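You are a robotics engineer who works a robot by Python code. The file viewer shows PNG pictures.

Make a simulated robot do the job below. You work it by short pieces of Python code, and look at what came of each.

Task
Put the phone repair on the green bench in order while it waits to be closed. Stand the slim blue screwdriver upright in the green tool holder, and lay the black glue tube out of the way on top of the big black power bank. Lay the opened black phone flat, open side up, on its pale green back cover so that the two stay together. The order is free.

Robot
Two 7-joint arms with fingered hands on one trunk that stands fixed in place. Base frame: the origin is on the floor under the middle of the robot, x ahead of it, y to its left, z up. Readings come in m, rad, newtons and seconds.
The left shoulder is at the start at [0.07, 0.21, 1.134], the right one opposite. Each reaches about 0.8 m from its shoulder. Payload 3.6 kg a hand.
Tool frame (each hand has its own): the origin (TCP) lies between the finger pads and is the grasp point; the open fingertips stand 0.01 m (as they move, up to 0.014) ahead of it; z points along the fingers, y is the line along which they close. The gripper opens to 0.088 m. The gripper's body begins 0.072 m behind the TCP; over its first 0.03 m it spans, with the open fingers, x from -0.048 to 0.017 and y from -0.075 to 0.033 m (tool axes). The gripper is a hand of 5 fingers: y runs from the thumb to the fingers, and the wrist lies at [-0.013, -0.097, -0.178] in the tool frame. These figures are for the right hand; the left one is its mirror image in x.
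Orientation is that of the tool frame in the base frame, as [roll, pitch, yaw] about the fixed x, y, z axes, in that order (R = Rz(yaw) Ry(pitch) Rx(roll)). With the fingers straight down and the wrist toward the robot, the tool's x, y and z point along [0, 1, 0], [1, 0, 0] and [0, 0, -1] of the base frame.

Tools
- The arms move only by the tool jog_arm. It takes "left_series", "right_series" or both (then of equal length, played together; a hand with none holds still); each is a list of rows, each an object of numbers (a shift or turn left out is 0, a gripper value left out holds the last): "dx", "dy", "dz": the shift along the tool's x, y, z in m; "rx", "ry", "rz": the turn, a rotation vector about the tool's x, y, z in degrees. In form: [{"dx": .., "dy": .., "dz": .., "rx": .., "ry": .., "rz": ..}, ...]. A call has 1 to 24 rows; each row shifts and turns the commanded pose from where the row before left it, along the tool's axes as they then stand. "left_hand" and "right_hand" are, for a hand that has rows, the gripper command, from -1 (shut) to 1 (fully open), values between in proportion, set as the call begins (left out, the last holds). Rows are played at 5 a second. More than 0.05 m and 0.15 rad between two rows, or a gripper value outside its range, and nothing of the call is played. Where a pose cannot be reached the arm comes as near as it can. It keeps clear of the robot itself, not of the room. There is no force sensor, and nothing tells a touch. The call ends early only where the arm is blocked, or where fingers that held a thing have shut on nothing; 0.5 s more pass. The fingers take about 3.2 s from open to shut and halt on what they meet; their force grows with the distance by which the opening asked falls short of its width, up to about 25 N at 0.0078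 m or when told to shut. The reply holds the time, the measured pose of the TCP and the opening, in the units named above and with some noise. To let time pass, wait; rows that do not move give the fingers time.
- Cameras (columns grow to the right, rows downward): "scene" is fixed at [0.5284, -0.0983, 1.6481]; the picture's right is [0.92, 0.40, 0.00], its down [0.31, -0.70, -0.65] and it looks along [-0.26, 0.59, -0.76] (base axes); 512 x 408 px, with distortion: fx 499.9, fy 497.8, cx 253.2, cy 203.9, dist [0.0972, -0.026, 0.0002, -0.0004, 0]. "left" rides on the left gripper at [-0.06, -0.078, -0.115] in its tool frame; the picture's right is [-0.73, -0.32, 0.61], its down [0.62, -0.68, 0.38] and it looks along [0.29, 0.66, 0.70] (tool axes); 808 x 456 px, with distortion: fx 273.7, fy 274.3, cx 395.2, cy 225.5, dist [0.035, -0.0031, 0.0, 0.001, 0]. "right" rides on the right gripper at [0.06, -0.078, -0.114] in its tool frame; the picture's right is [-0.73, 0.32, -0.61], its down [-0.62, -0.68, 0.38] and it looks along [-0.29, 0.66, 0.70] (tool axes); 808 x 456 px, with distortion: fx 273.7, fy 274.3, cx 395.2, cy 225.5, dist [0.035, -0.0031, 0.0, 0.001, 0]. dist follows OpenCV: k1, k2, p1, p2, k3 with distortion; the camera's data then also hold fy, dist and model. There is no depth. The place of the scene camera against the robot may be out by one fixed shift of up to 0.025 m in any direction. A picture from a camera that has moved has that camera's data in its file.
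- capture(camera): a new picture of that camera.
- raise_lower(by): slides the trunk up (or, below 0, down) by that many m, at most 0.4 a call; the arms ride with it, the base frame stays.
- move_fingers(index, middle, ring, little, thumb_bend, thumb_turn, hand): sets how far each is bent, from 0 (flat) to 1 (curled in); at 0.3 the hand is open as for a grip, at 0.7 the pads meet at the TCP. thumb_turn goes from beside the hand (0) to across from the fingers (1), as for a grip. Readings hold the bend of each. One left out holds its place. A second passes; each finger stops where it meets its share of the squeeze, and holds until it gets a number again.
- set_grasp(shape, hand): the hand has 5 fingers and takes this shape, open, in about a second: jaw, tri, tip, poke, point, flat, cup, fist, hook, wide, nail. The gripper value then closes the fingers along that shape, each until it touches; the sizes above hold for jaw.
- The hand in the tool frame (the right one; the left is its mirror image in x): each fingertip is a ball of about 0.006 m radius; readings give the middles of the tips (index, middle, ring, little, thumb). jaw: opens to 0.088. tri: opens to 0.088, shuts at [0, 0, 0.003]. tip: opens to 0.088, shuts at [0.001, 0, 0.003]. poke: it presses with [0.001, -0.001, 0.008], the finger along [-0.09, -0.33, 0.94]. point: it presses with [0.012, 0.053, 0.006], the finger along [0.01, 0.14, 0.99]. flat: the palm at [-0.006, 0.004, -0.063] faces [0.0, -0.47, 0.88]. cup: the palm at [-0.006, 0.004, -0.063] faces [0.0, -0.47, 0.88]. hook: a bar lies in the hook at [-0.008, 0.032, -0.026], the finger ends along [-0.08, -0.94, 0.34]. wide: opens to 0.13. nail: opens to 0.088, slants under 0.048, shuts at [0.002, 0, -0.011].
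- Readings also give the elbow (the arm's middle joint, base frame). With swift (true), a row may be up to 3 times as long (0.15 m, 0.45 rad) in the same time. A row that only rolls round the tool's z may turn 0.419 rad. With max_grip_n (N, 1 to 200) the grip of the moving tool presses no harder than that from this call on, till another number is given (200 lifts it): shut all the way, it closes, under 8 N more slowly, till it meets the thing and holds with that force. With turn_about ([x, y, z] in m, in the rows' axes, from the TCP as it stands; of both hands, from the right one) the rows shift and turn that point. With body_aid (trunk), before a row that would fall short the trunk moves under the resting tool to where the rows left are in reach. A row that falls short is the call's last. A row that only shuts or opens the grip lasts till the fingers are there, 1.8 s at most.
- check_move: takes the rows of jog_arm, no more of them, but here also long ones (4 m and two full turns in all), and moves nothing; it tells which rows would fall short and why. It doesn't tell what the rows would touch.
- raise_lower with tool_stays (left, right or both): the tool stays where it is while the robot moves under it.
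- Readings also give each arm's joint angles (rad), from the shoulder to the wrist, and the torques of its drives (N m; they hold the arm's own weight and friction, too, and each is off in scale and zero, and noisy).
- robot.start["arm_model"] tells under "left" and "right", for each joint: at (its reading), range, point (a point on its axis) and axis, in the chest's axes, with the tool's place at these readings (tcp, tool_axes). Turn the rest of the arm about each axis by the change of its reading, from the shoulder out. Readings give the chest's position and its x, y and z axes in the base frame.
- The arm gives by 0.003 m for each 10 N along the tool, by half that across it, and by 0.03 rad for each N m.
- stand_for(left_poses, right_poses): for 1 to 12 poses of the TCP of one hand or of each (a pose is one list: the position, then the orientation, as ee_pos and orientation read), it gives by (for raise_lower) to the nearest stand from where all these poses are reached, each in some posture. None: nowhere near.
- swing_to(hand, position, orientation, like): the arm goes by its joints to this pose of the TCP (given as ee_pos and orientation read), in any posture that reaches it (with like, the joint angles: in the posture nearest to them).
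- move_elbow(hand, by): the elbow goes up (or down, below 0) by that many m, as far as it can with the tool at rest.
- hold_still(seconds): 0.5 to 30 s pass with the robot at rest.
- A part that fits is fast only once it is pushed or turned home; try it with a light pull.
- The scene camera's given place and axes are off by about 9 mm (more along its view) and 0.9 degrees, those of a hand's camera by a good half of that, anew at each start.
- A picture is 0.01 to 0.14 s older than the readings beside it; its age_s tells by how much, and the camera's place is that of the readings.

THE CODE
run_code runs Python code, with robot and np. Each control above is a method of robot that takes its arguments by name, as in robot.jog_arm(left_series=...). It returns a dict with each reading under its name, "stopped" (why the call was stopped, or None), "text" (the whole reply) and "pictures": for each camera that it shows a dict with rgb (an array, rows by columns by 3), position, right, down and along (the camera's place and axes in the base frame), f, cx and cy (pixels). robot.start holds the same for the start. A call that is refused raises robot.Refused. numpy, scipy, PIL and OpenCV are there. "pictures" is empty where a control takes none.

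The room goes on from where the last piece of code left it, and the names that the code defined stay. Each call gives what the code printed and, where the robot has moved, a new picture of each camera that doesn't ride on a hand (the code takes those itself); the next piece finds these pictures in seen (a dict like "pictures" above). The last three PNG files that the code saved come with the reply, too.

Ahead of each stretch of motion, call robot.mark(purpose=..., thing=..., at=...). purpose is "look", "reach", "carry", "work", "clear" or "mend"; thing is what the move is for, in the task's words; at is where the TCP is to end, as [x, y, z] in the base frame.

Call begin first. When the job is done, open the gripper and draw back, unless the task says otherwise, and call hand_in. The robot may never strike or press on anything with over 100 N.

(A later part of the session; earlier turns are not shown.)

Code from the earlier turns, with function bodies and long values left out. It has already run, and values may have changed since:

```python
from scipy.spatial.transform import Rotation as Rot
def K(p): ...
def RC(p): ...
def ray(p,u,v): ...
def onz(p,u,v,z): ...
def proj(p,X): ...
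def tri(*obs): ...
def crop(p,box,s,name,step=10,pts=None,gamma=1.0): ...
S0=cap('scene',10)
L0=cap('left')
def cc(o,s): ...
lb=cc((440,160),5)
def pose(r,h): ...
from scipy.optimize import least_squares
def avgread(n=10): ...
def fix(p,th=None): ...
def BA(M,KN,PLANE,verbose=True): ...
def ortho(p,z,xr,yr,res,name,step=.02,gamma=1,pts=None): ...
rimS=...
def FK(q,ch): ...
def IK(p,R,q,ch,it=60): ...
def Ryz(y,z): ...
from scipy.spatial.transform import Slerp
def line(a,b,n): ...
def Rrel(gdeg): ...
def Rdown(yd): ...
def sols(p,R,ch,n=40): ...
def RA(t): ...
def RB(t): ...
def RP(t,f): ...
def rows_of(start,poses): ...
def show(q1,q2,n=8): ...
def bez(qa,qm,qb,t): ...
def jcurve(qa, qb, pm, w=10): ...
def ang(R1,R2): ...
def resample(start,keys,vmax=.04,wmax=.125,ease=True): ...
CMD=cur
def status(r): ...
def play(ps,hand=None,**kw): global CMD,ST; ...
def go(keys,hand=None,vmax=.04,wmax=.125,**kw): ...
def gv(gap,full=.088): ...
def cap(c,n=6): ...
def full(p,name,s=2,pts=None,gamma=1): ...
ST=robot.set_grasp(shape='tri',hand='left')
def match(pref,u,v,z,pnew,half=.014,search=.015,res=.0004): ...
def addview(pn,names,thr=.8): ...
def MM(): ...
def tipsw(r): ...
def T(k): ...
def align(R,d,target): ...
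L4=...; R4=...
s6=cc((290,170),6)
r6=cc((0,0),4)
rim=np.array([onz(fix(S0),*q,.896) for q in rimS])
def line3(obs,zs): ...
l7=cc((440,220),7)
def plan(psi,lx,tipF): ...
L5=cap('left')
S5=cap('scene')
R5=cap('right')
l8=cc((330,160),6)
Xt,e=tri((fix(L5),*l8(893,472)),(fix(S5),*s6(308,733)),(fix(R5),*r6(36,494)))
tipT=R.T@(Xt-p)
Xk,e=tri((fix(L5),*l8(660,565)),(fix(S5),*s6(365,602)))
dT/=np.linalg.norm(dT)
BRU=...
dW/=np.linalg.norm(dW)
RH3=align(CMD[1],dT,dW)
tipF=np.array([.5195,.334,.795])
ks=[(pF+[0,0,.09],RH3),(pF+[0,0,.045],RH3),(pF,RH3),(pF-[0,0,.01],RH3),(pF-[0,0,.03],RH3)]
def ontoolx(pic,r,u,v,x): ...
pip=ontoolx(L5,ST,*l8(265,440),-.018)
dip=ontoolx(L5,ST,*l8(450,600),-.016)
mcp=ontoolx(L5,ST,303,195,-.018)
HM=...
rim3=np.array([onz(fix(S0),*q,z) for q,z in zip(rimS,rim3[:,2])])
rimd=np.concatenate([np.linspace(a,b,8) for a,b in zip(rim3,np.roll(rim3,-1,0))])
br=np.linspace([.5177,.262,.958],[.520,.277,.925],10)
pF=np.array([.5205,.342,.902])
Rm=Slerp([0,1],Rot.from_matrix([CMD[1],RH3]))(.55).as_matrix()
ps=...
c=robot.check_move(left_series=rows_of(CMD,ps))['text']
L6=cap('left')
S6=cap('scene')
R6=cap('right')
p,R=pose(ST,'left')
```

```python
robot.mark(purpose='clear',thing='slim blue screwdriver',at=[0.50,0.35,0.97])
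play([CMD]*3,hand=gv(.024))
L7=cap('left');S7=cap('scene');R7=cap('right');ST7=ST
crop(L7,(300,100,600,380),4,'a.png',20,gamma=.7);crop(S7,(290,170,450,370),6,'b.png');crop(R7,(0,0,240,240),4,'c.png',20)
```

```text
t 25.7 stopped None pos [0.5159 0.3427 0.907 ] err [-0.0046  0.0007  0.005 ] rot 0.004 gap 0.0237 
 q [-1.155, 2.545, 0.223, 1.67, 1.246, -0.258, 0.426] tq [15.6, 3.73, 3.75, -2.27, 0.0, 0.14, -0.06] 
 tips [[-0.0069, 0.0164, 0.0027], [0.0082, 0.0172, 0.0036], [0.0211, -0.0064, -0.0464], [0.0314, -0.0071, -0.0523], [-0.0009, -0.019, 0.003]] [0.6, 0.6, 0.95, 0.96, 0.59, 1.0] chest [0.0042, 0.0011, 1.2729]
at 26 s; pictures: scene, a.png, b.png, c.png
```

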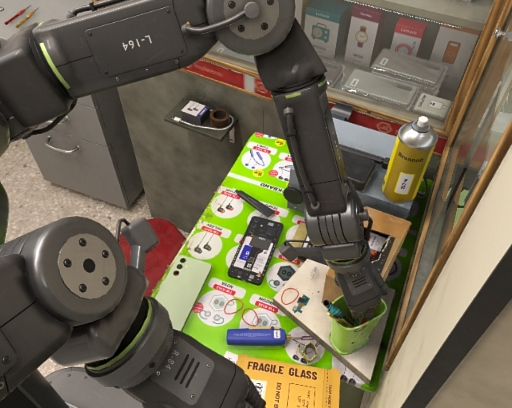

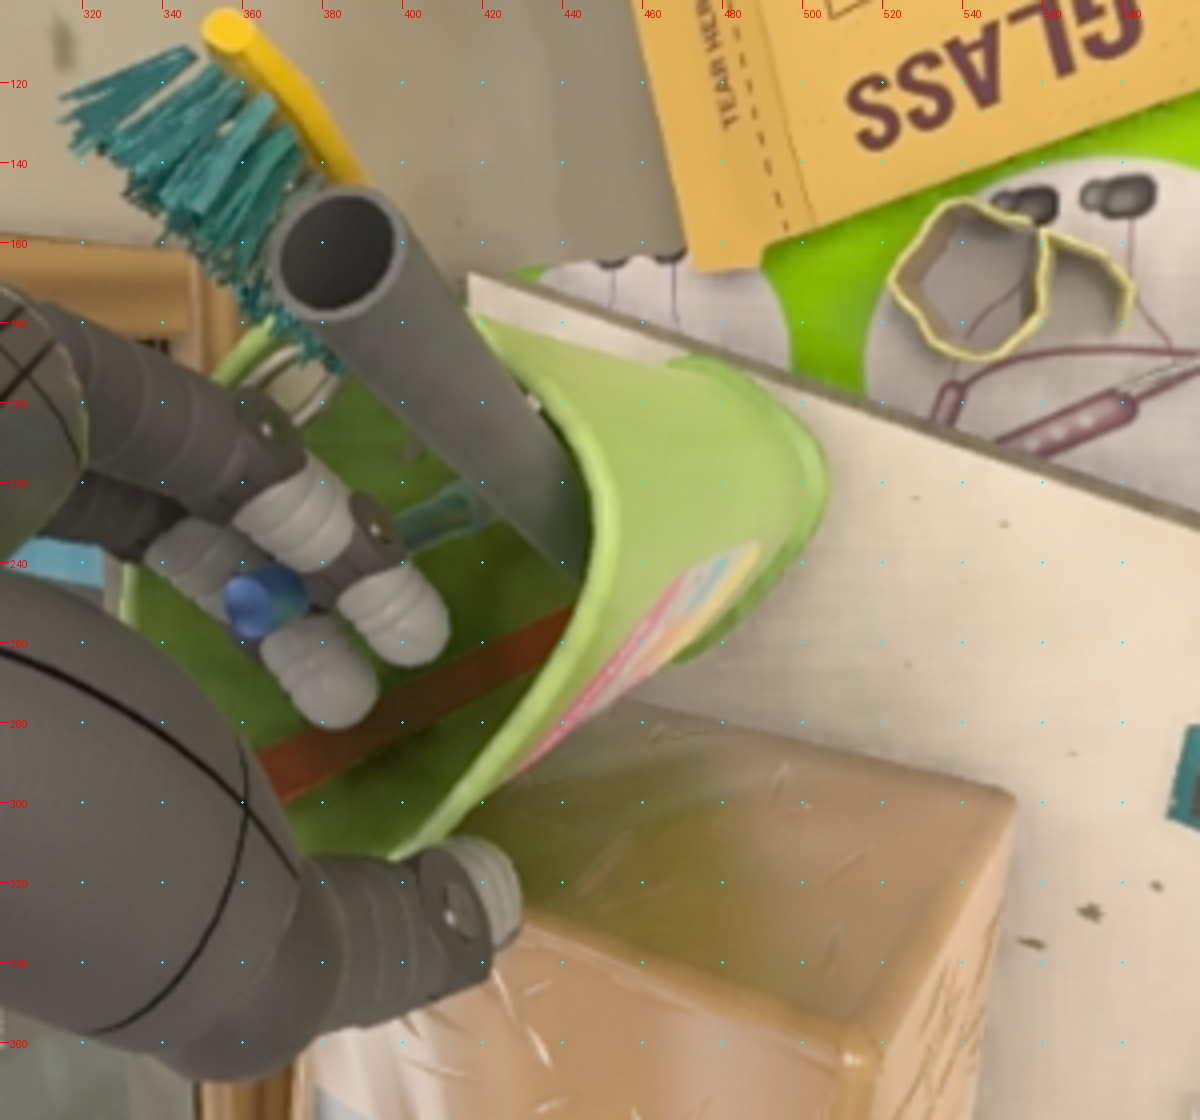

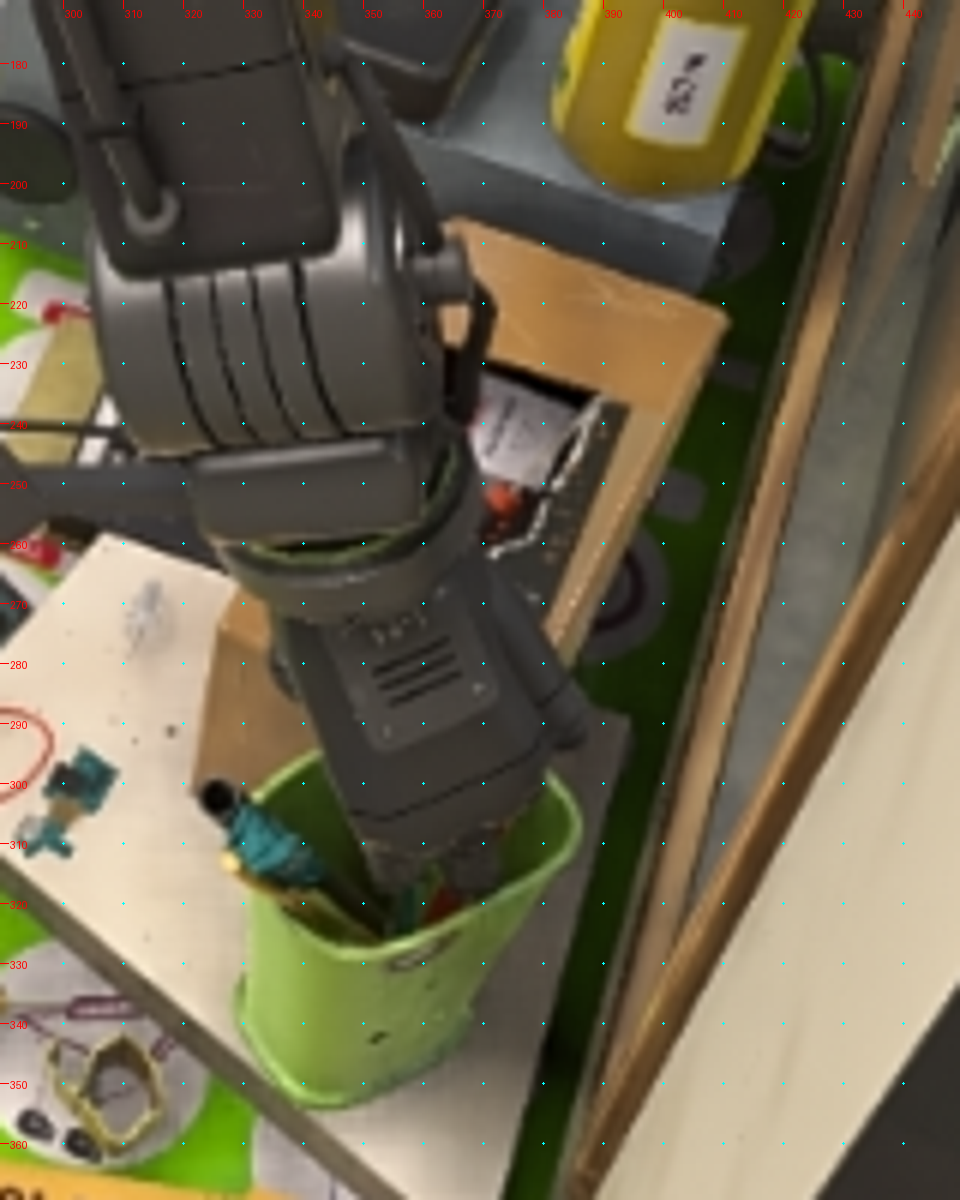

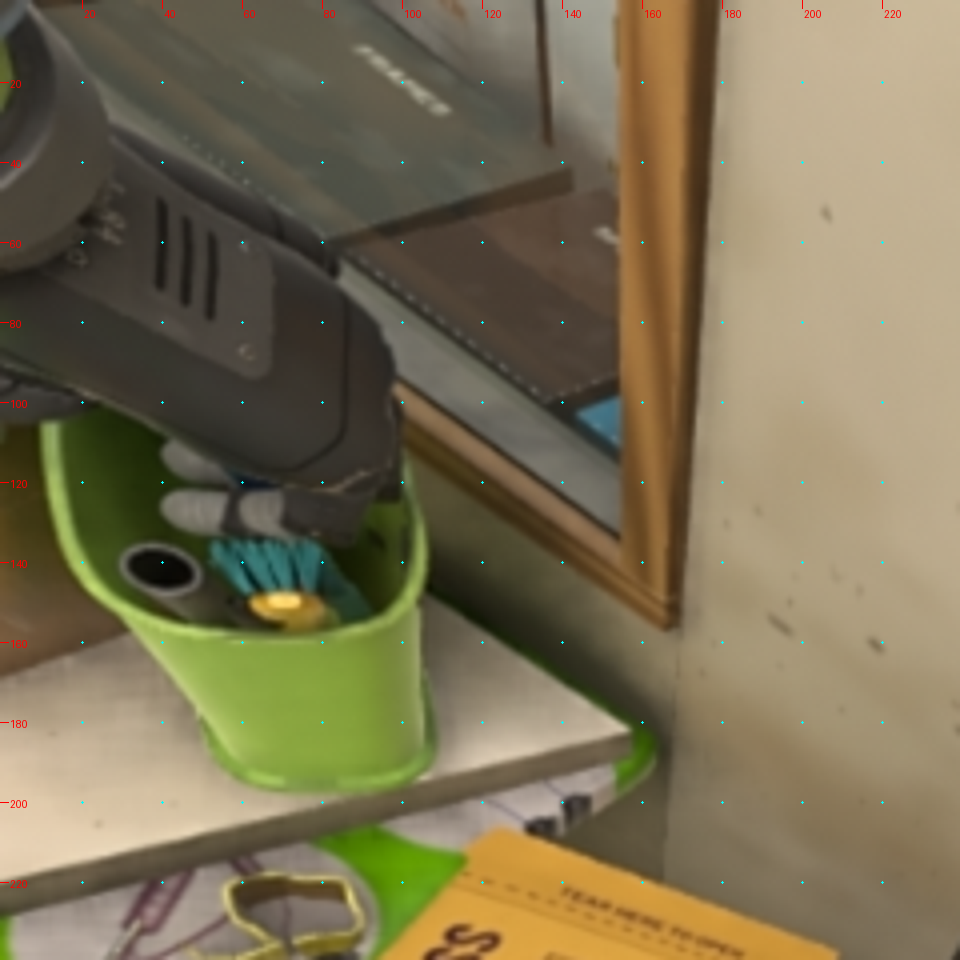

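```python
C0=np.array([.518,.3205,0])
def hpts(P_,dx,dy,a): return (P_-C0)@Rot.from_euler('z',a,degrees=True).as_matrix().T+C0+[dx,dy,0]
l9=cc((300,100),4)
Xtube=tri((fix(L7),*l9(338,251)),(fix(S7),*s6(217,798)),(fix(R7),*r6(161,569)));print(Xtube)
obsr=[(S7,s6(*q)) for q in [(320,752),(280,775),(255,802),(262,895),(300,935),(365,952),(450,922),(520,880),(565,852),(577,820),(555,778)]]+[(R7,r6(*q)) for q in [(50,430),(58,510),(90,580),(160,622),(260,638),(360,628),(410,590),(420,530)]]+[(L7,l9(*q)) for q in [(480,322),(570,420),(605,510),(580,630),(510,750),(420,848)]]
rimdd=np.concatenate([np.linspace(a,b,25) for a,b in zip(rim3,np.roll(rim3,-1,0))])
def fitholder(obsr,x0):
    fx={id(p):fix(p) for p,_ in obsr}
    def res(x):
        pr={k:proj(f,hpts(rimdd,*x)) for k,f in fx.items()}
        return [np.linalg.norm(pr[id(p)]-q,axis=1).min() for p,q in obsr]
    s=least_squares(res,x0,x_scale=[.001,.001,1],diff_step=None);return s.x,np.round(s.fun,1)
HP,e=fitholder(obsr,[.018,0,-35]);print(HP,e,hpts(np.array([[.5015,.2621,.9514]]),*HP))
print('hole',tri((fix(S7),*s6(420,950)),(fix(L7),*l9(290,385))))
print('knurl start',tri((fix(S7),*s6(405,900)),(fix(L7),*l9(468,505))))
crop(S7,(315,280,400,360),14,'a.png',gamma=.6,pts=proj(fix(S7),hpts(rim3,*HP)))
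crop(L7,(310,160,470,340),7,'b.png',gamma=.6,pts=proj(fix(L7),hpts(rim3,*HP)))
crop(R7,(0,80,130,210),9,'c.png',gamma=.6,pts=proj(fix(R7),hpts(rim3,*HP)))
print(tipsw(ST));print(hpts(rim3,*HP))
```

```text
(array([0.4879, 0.2831, 0.9494]), [np.float64(0.0005401964176538291), np.float64(0.000363202803735151), np.float64(0.0008592519786561714)])
[  0.0166   0.003  -31.4495] [0.3 0.3 0.1 0.1 0.5 0.3 0.8 0.2 0.4 1.6 1.3 0.4 0.4 0.8 0.9 0.4 1.8 0.4 0.4 0.3 1.6 1.1 0.5 0.6 0.4] [[0.49   0.2823 0.9514]]
hole (array([0.5476, 0.293 , 0.8929]), [np.float64(6.157696300517653e-06), np.float64(6.157696300405442e-06)])
knurl start (array([0.5384, 0.317 , 0.8643]), [np.float64(0.004073127219057875), np.float64(0.004073127219057766)])
[[0.5223 0.3295 0.8965]
 [0.5336 0.339  0.8999]
 [0.5289 0.3381 0.9565]
 [0.5361 0.3422 0.965 ]
 [0.5018 0.3552 0.9111]]
[[0.5444 0.3679 0.896 ]
 [0.5312 0.3652 0.896 ]
 [0.5166 0.3515 0.896 ]
 [0.5041 0.3357 0.896 ]
 [0.4945 0.3187 0.896 ]
 [0.4947 0.3022 0.896 ]
 [0.5034 0.2902 0.896 ]
 [0.5168 0.2816 0.9   ]
 [0.5311 0.2801 0.902 ]
 [0.5438 0.2867 0.907 ]
 [0.5568 0.3017 0.912 ]
 [0.5697 0.3195 0.909 ]
 [0.5773 0.3367 0.9   ]
 [0.5699 0.3497 0.898 ]
 [0.5573 0.3612 0.897 ]]
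at 26 s; pictures: a.png, b.png, c.png
```

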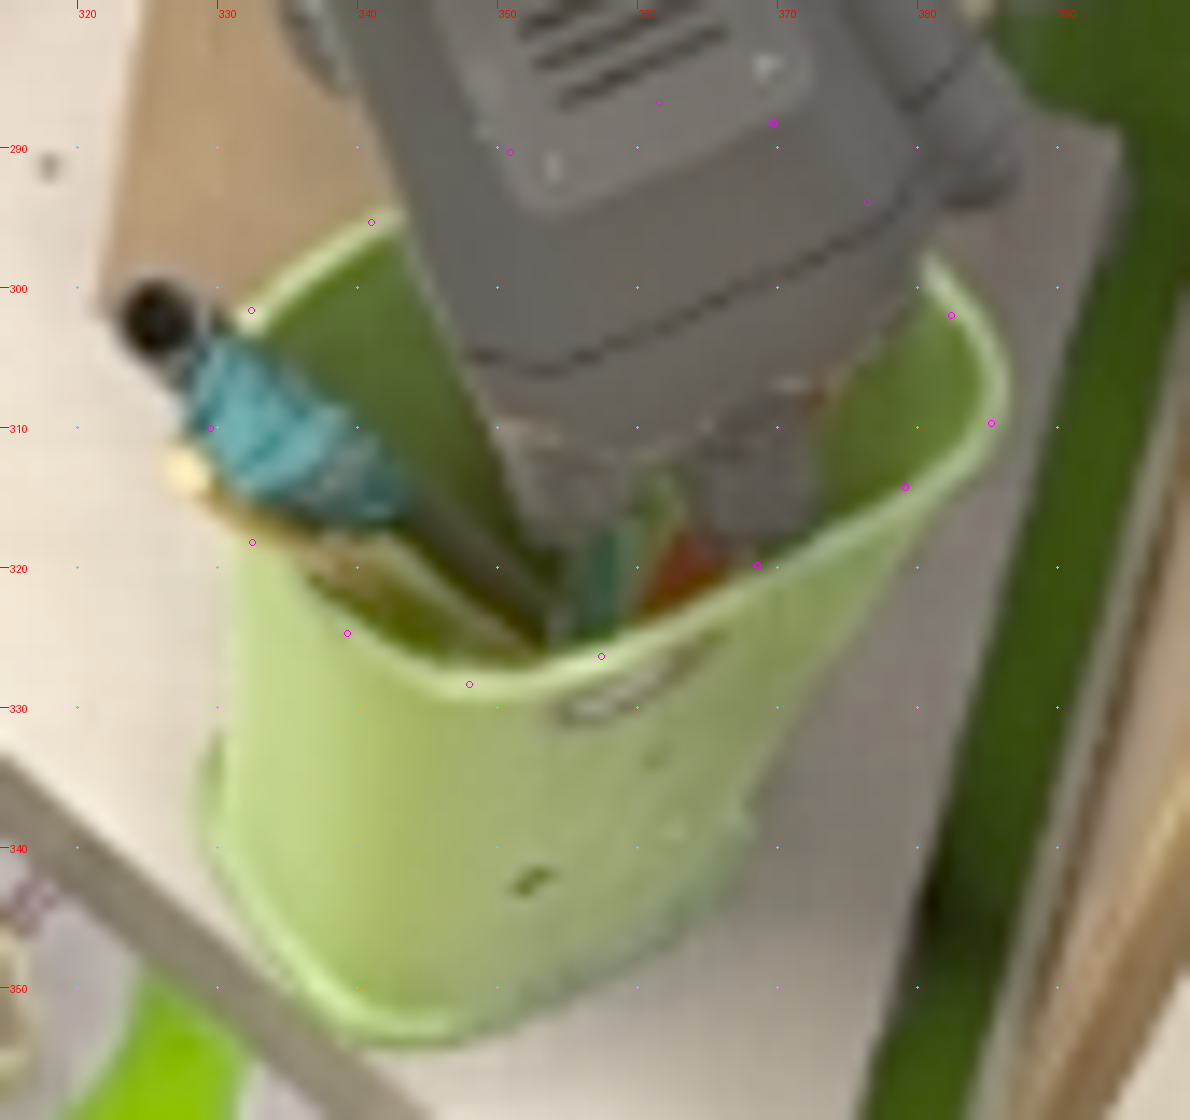

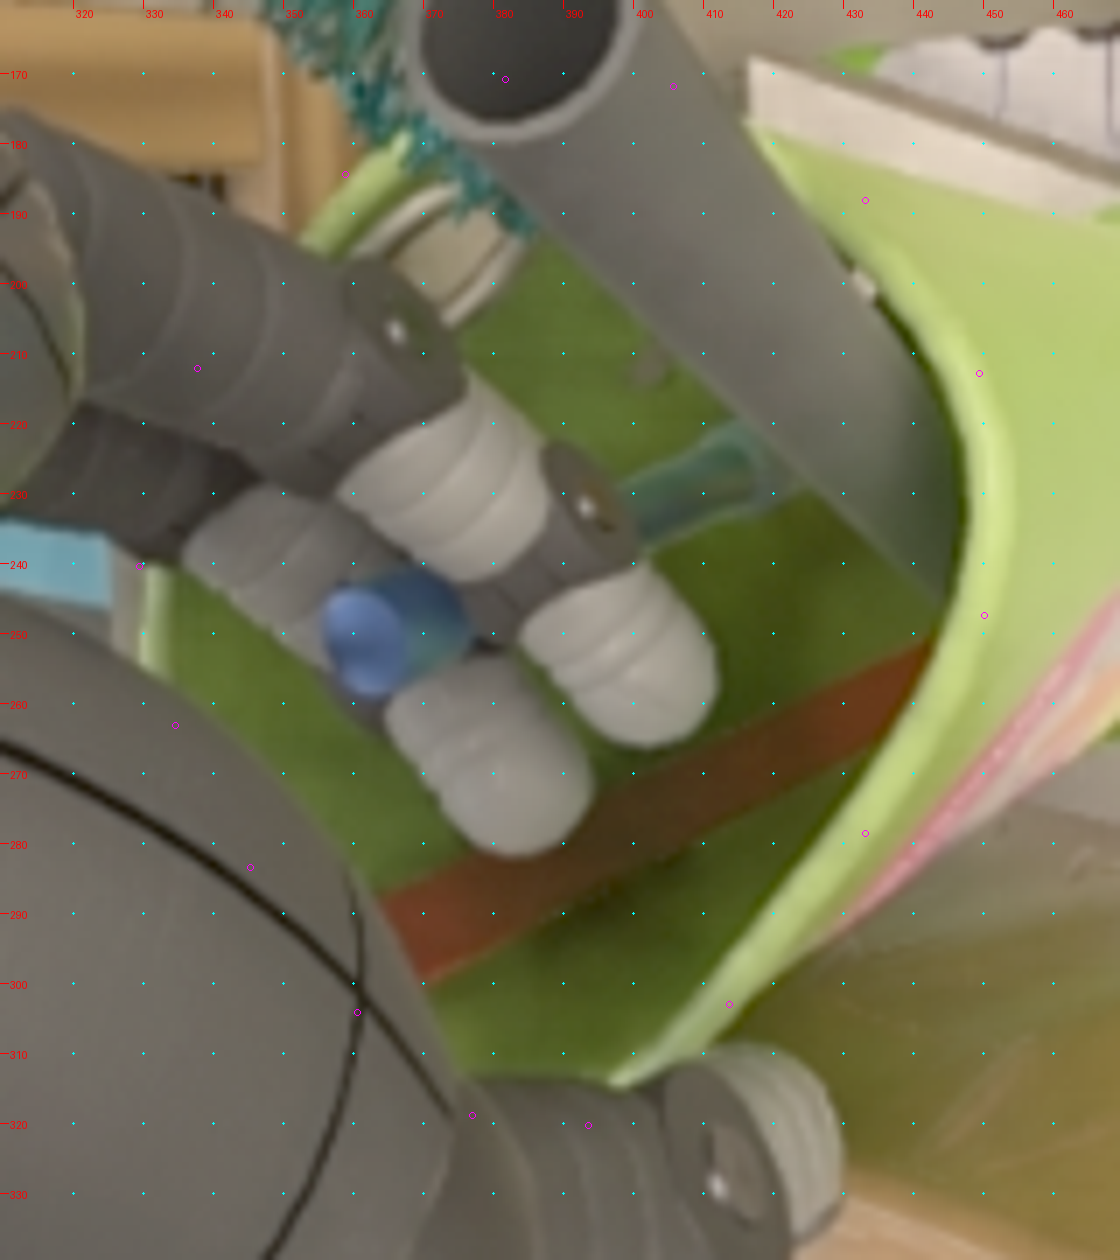

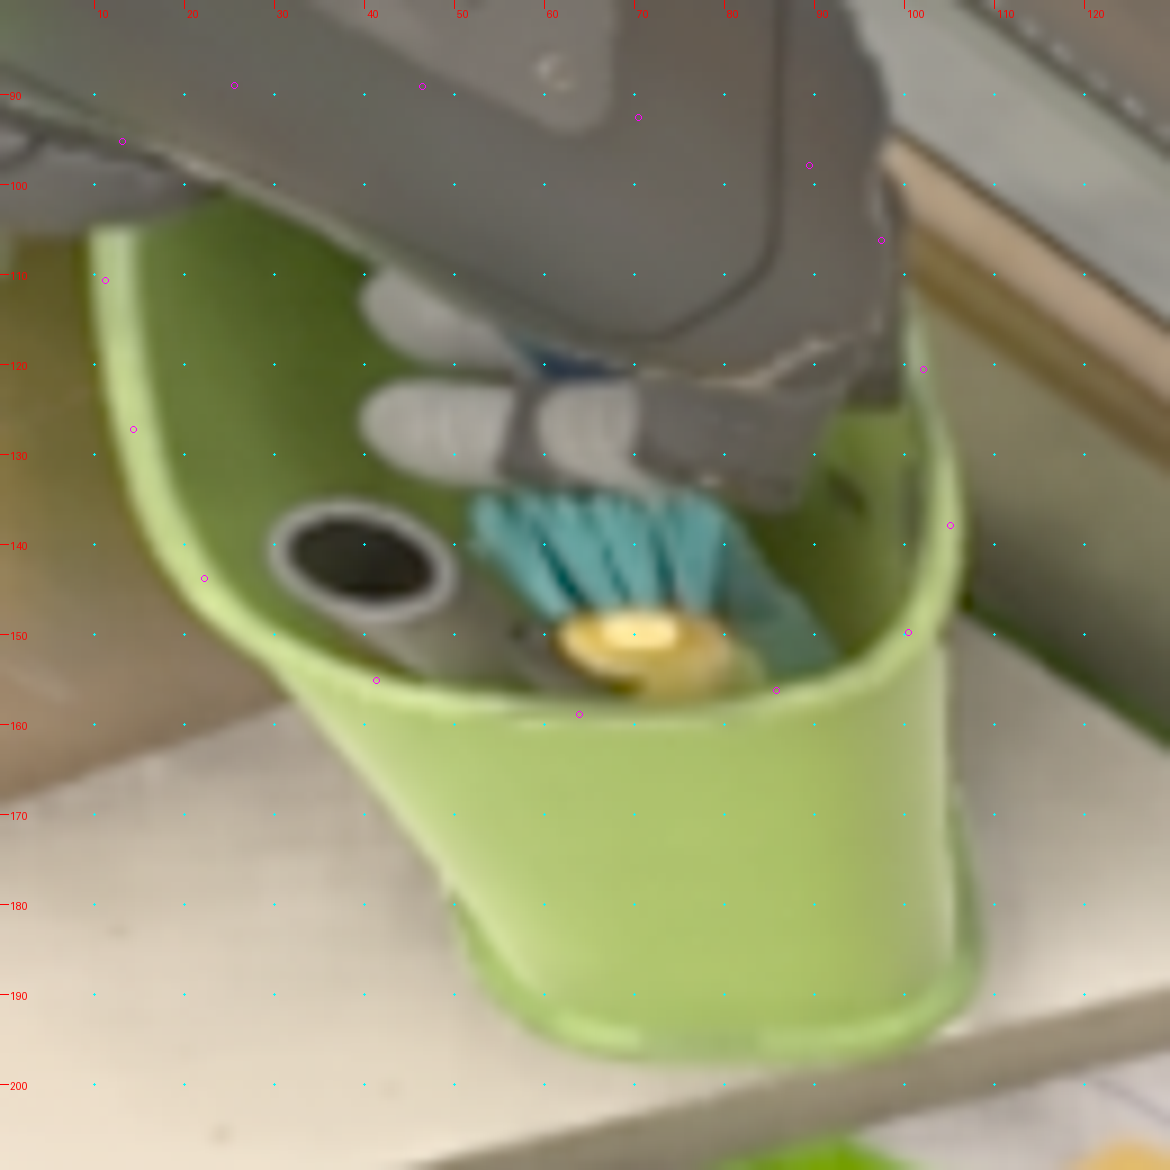

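```python
robot.mark(purpose='mend',thing='slim blue screwdriver',at=[float(v) for v in ST['left_ee_pos']])
ST=robot.move_fingers(middle=0.8,hand='left');status(ST)
def look3():
    L=cap('left');S=cap('scene');R=cap('right')
    crop(S,(305,260,405,365),11,'a.png',gamma=.6,pts=proj(fix(S),hpts(rim3,*HP)))
    crop(L,(290,120,540,380),5,'b.png',20,gamma=.6,pts=proj(fix(L),hpts(rim3,*HP)))
    crop(R,(0,60,140,215),8,'c.png',gamma=.6,pts=proj(fix(R),hpts(rim3,*HP)))
    return L,S,R
L8,S8,R8=look3()
```

```text
t 27.1 stopped None pos [0.516  0.3426 0.9069] err [-0.0045  0.0006  0.0049] rot 0.004 gap 0.0231 
 q [-1.155, 2.545, 0.223, 1.67, 1.246, -0.258, 0.426] tq [15.59, 3.32, 4.1, -1.86, -0.03, 0.13, -0.02] 
 tips [[-0.0063, 0.0179, 0.0031], [0.0113, 0.013, 0.0054], [0.0211, -0.0064, -0.0464], [0.0314, -0.0071, -0.0523], [-0.0009, -0.019, 0.003]] [0.59, 0.62, 0.95, 0.96, 0.59, 1.0] chest [0.0043, 0.0011, 1.2729]
at 28 s; pictures: scene, a.png, b.png, c.png
```

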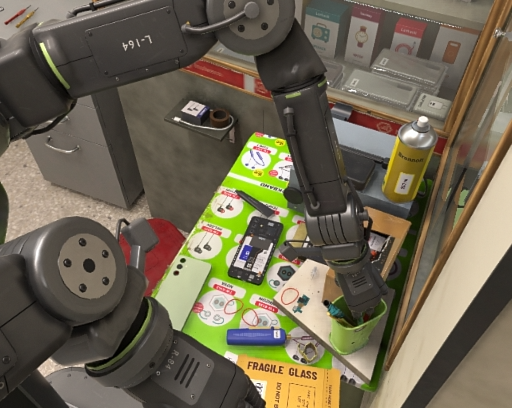

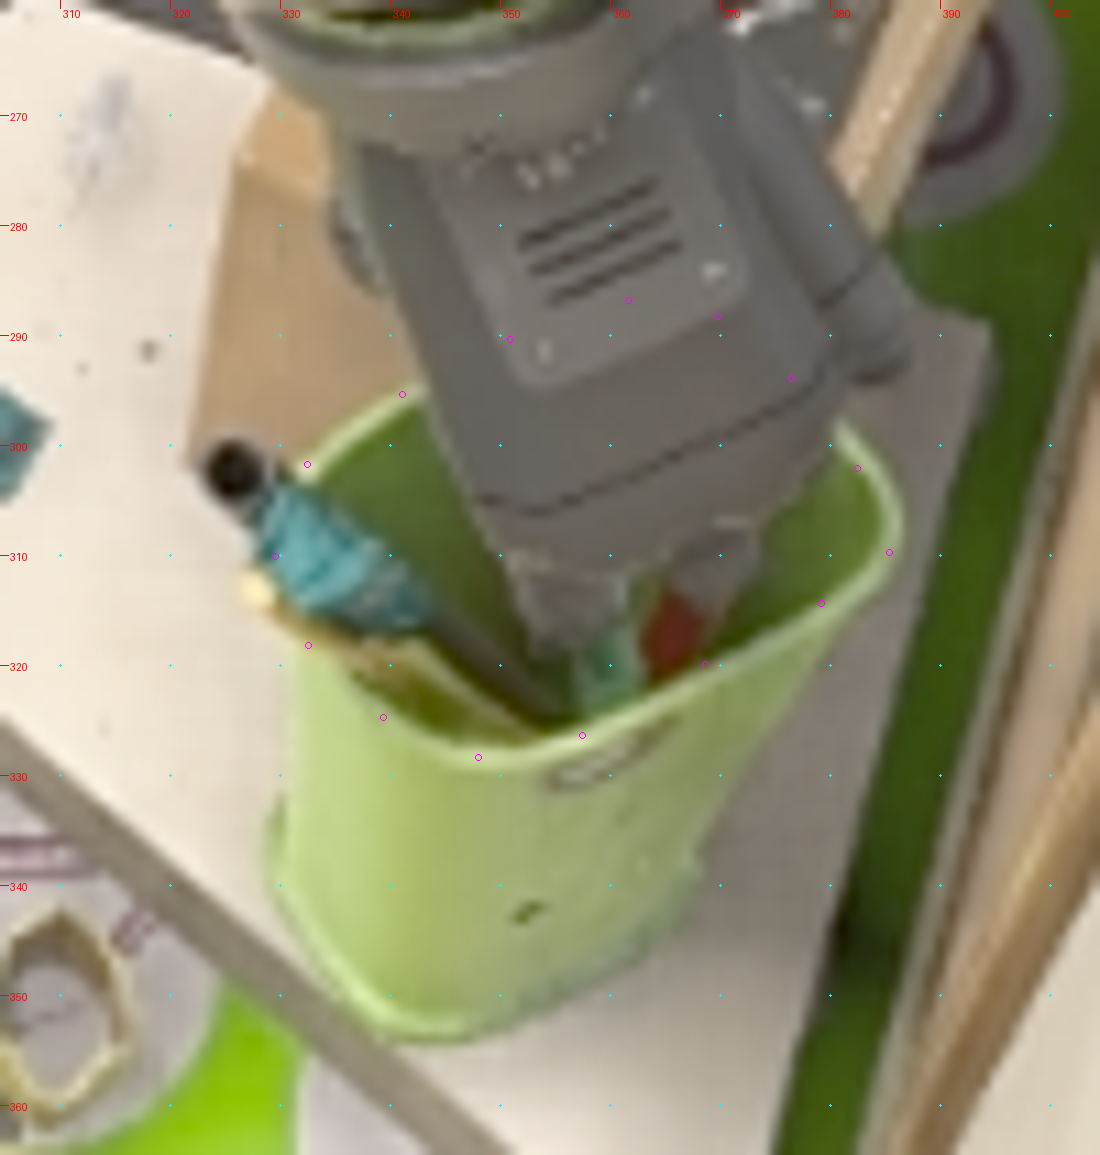

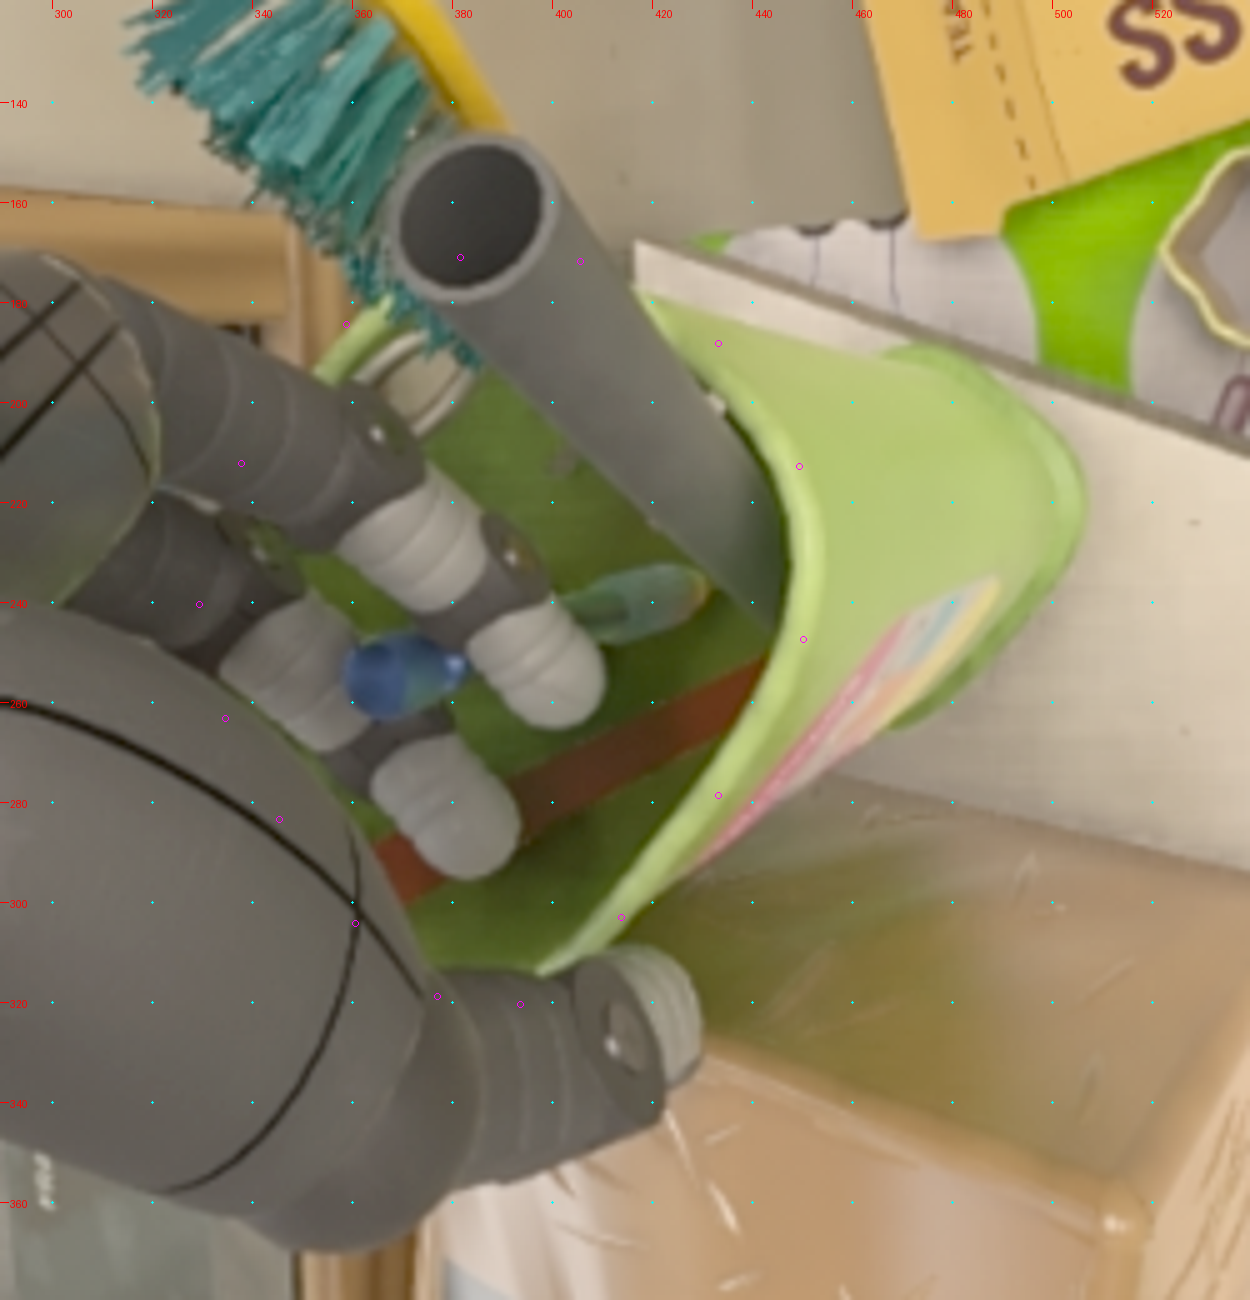

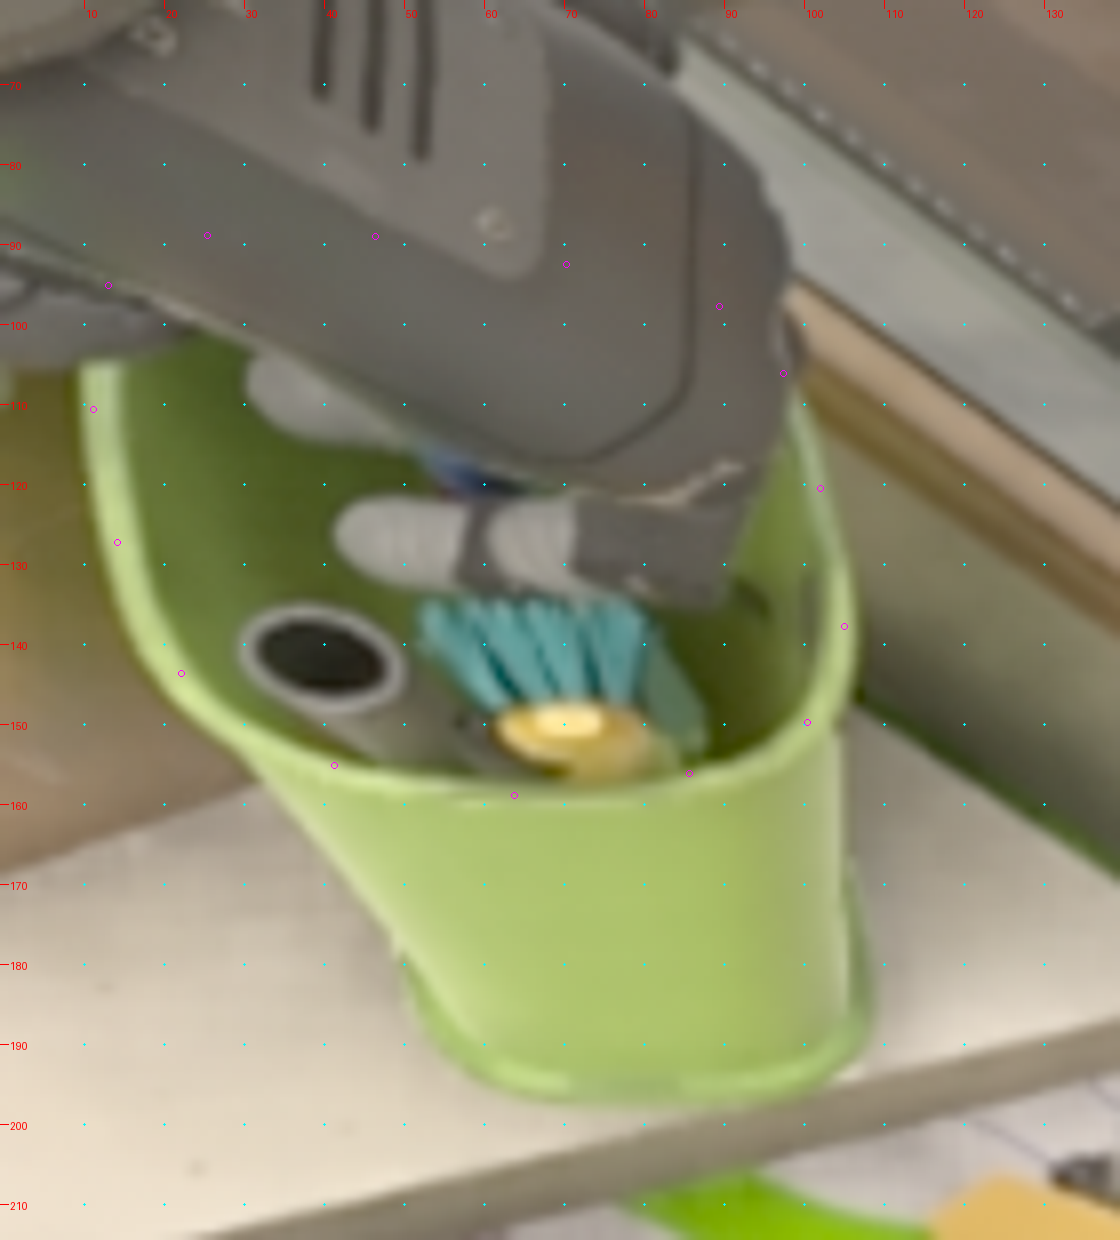

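```python
ST=robot.move_fingers(index=0.55,hand='left');status(ST)
L8,S8,R8=look3()
```

```text
t 29.0 stopped None pos [0.516  0.3425 0.907 ] err [-0.0045  0.0005  0.005 ] rot 0.0047 gap 0.0244 
 q [-1.155, 2.545, 0.223, 1.67, 1.246, -0.258, 0.426] tq [15.44, 2.87, 3.89, -2.06, -0.13, -0.05, -0.01] 
 tips [[-0.006, 0.0198, 0.0032], [0.0122, 0.0076, 0.0061], [0.0211, -0.0064, -0.0464], [0.0314, -0.0071, -0.0523], [-0.0009, -0.019, 0.003]] [0.57, 0.65, 0.95, 0.96, 0.59, 1.0] chest [0.0043, 0.001, 1.2729]
at 32 s; pictures: scene, a.png, b.png, c.png
```

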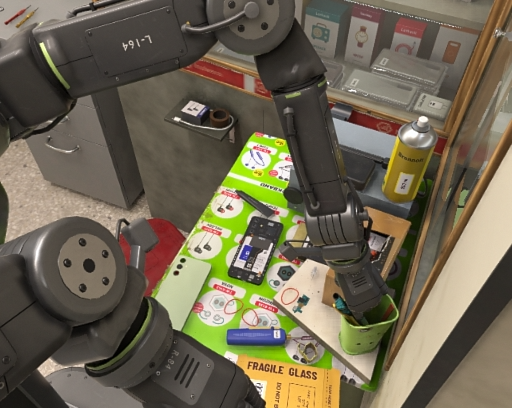

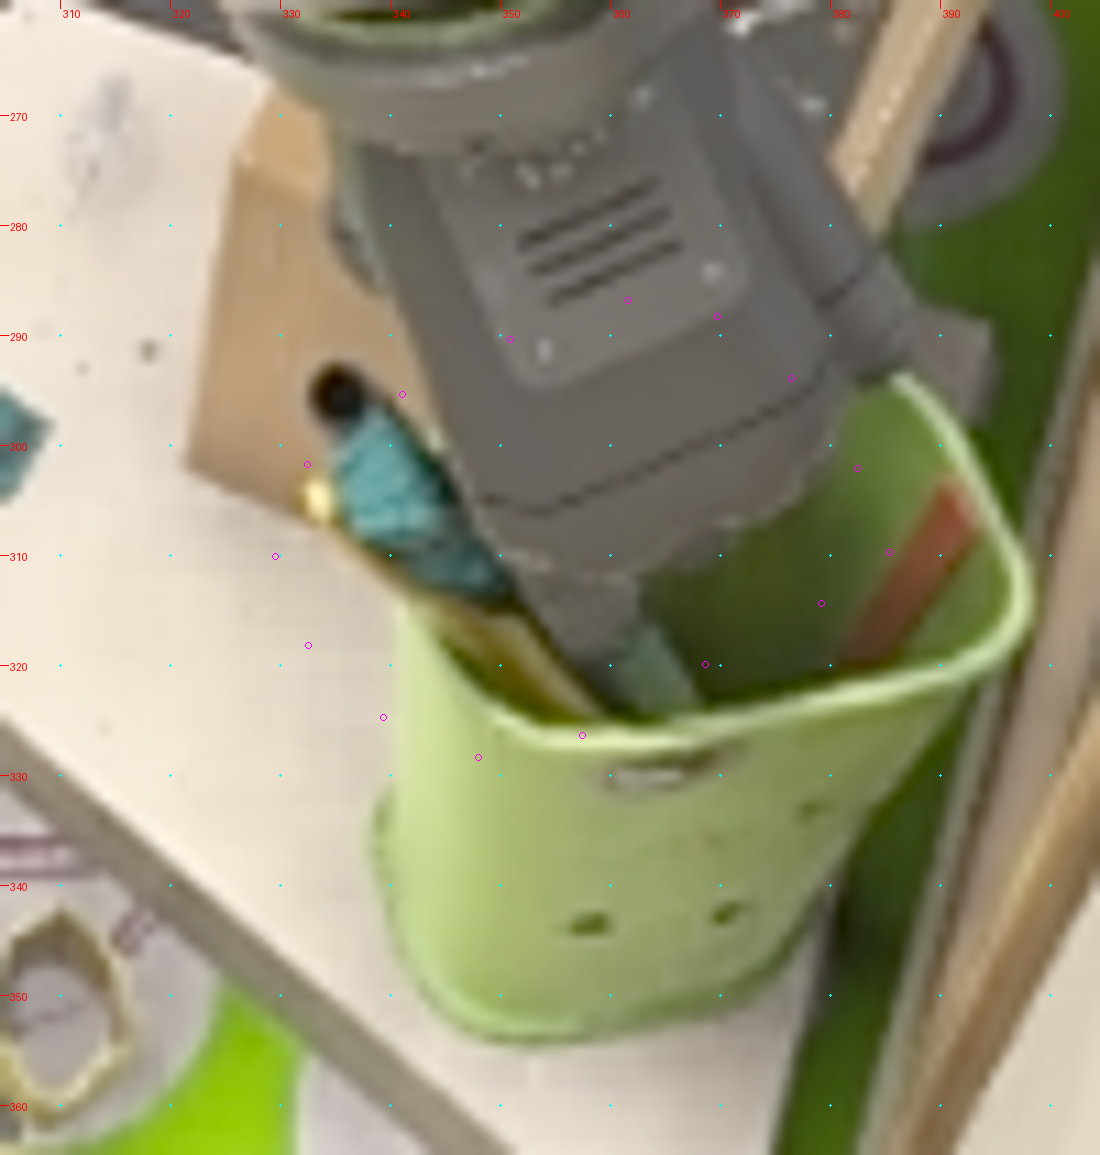

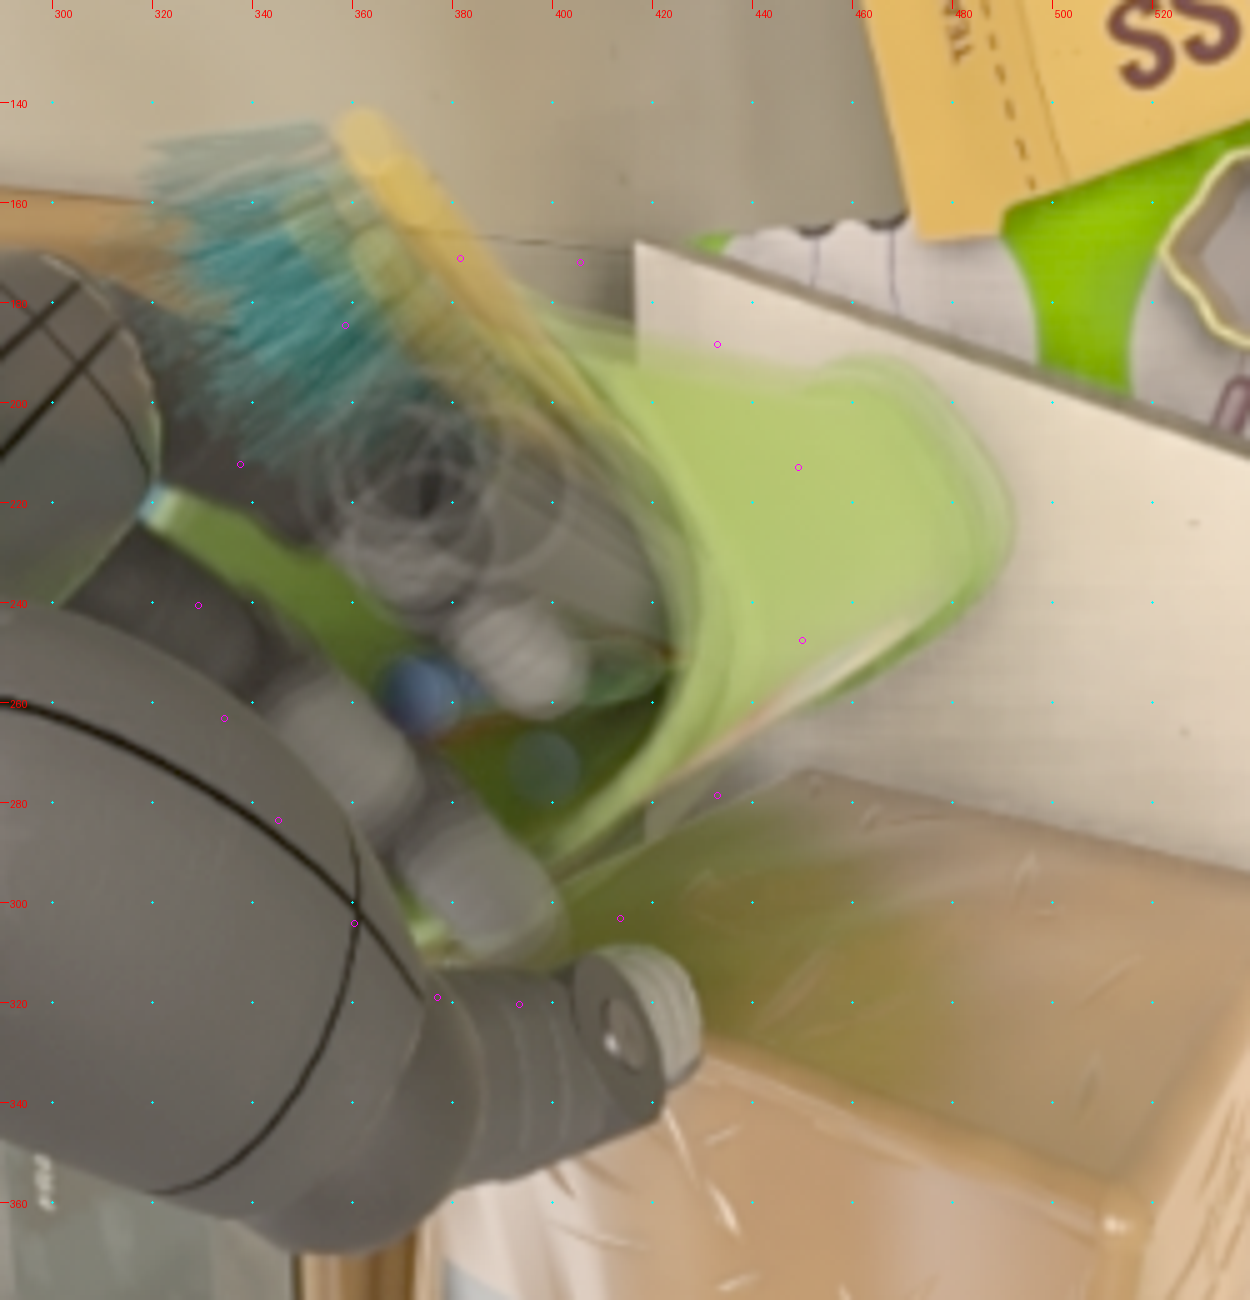

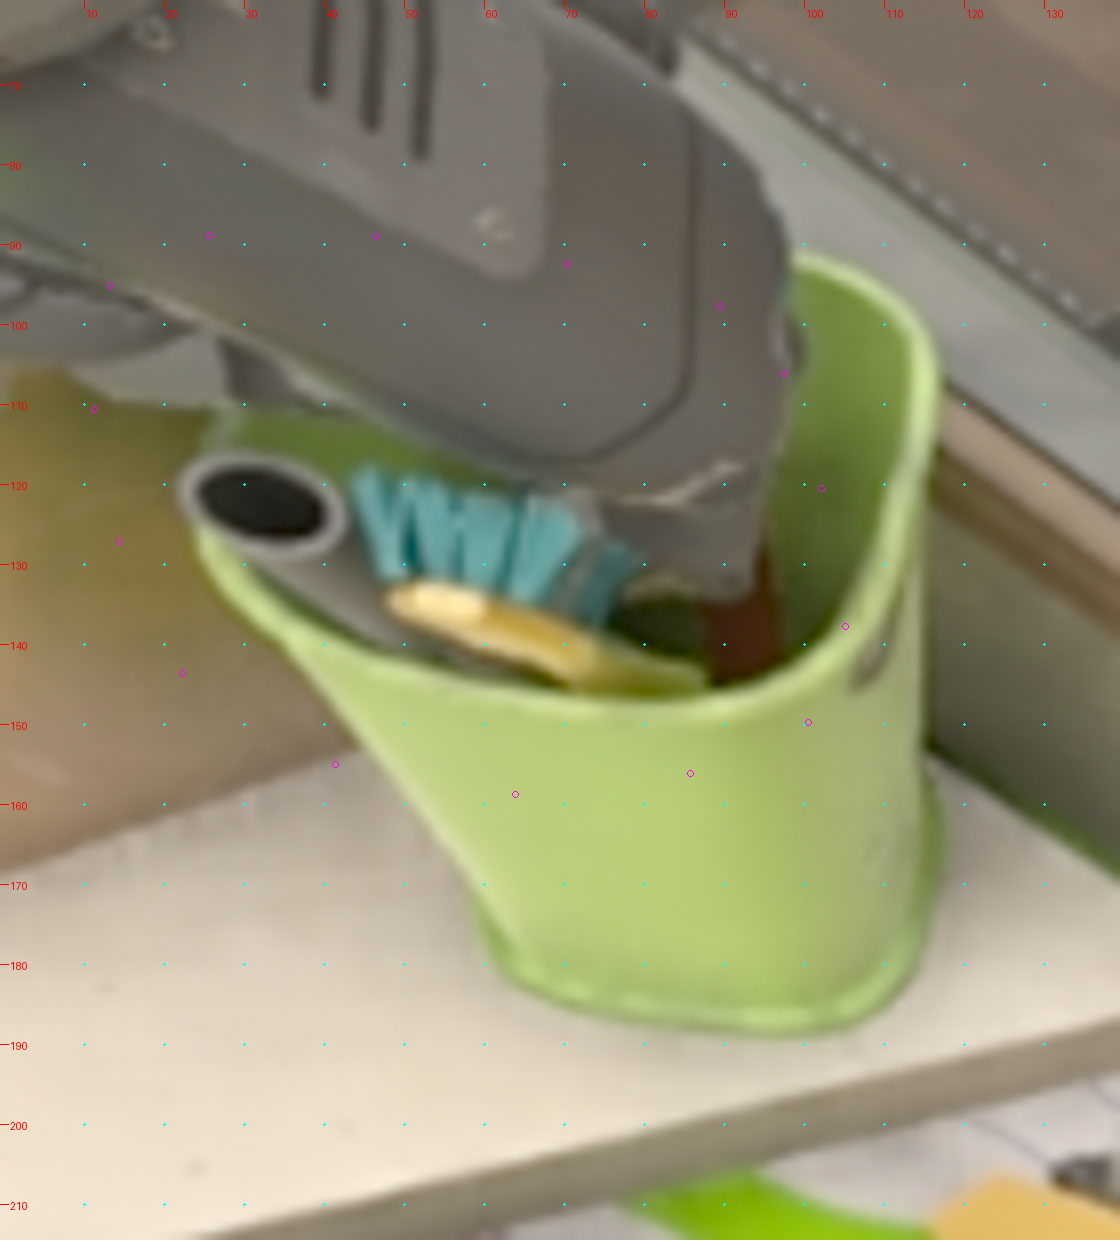

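```python
L8,S8,R8=look3()
print(robot.check_move(left_series=[{'dx':0}])['text'])
```

```text
every row is in reach
left fingertips at the last pose, as now bent (base frame): [[0.531, 0.326, 0.894], [0.523, 0.352, 0.907], [0.532, 0.337, 0.956], [0.538, 0.341, 0.965], [0.505, 0.354, 0.912]]
at 32 s; pictures: scene, a.png, b.png, c.png
```

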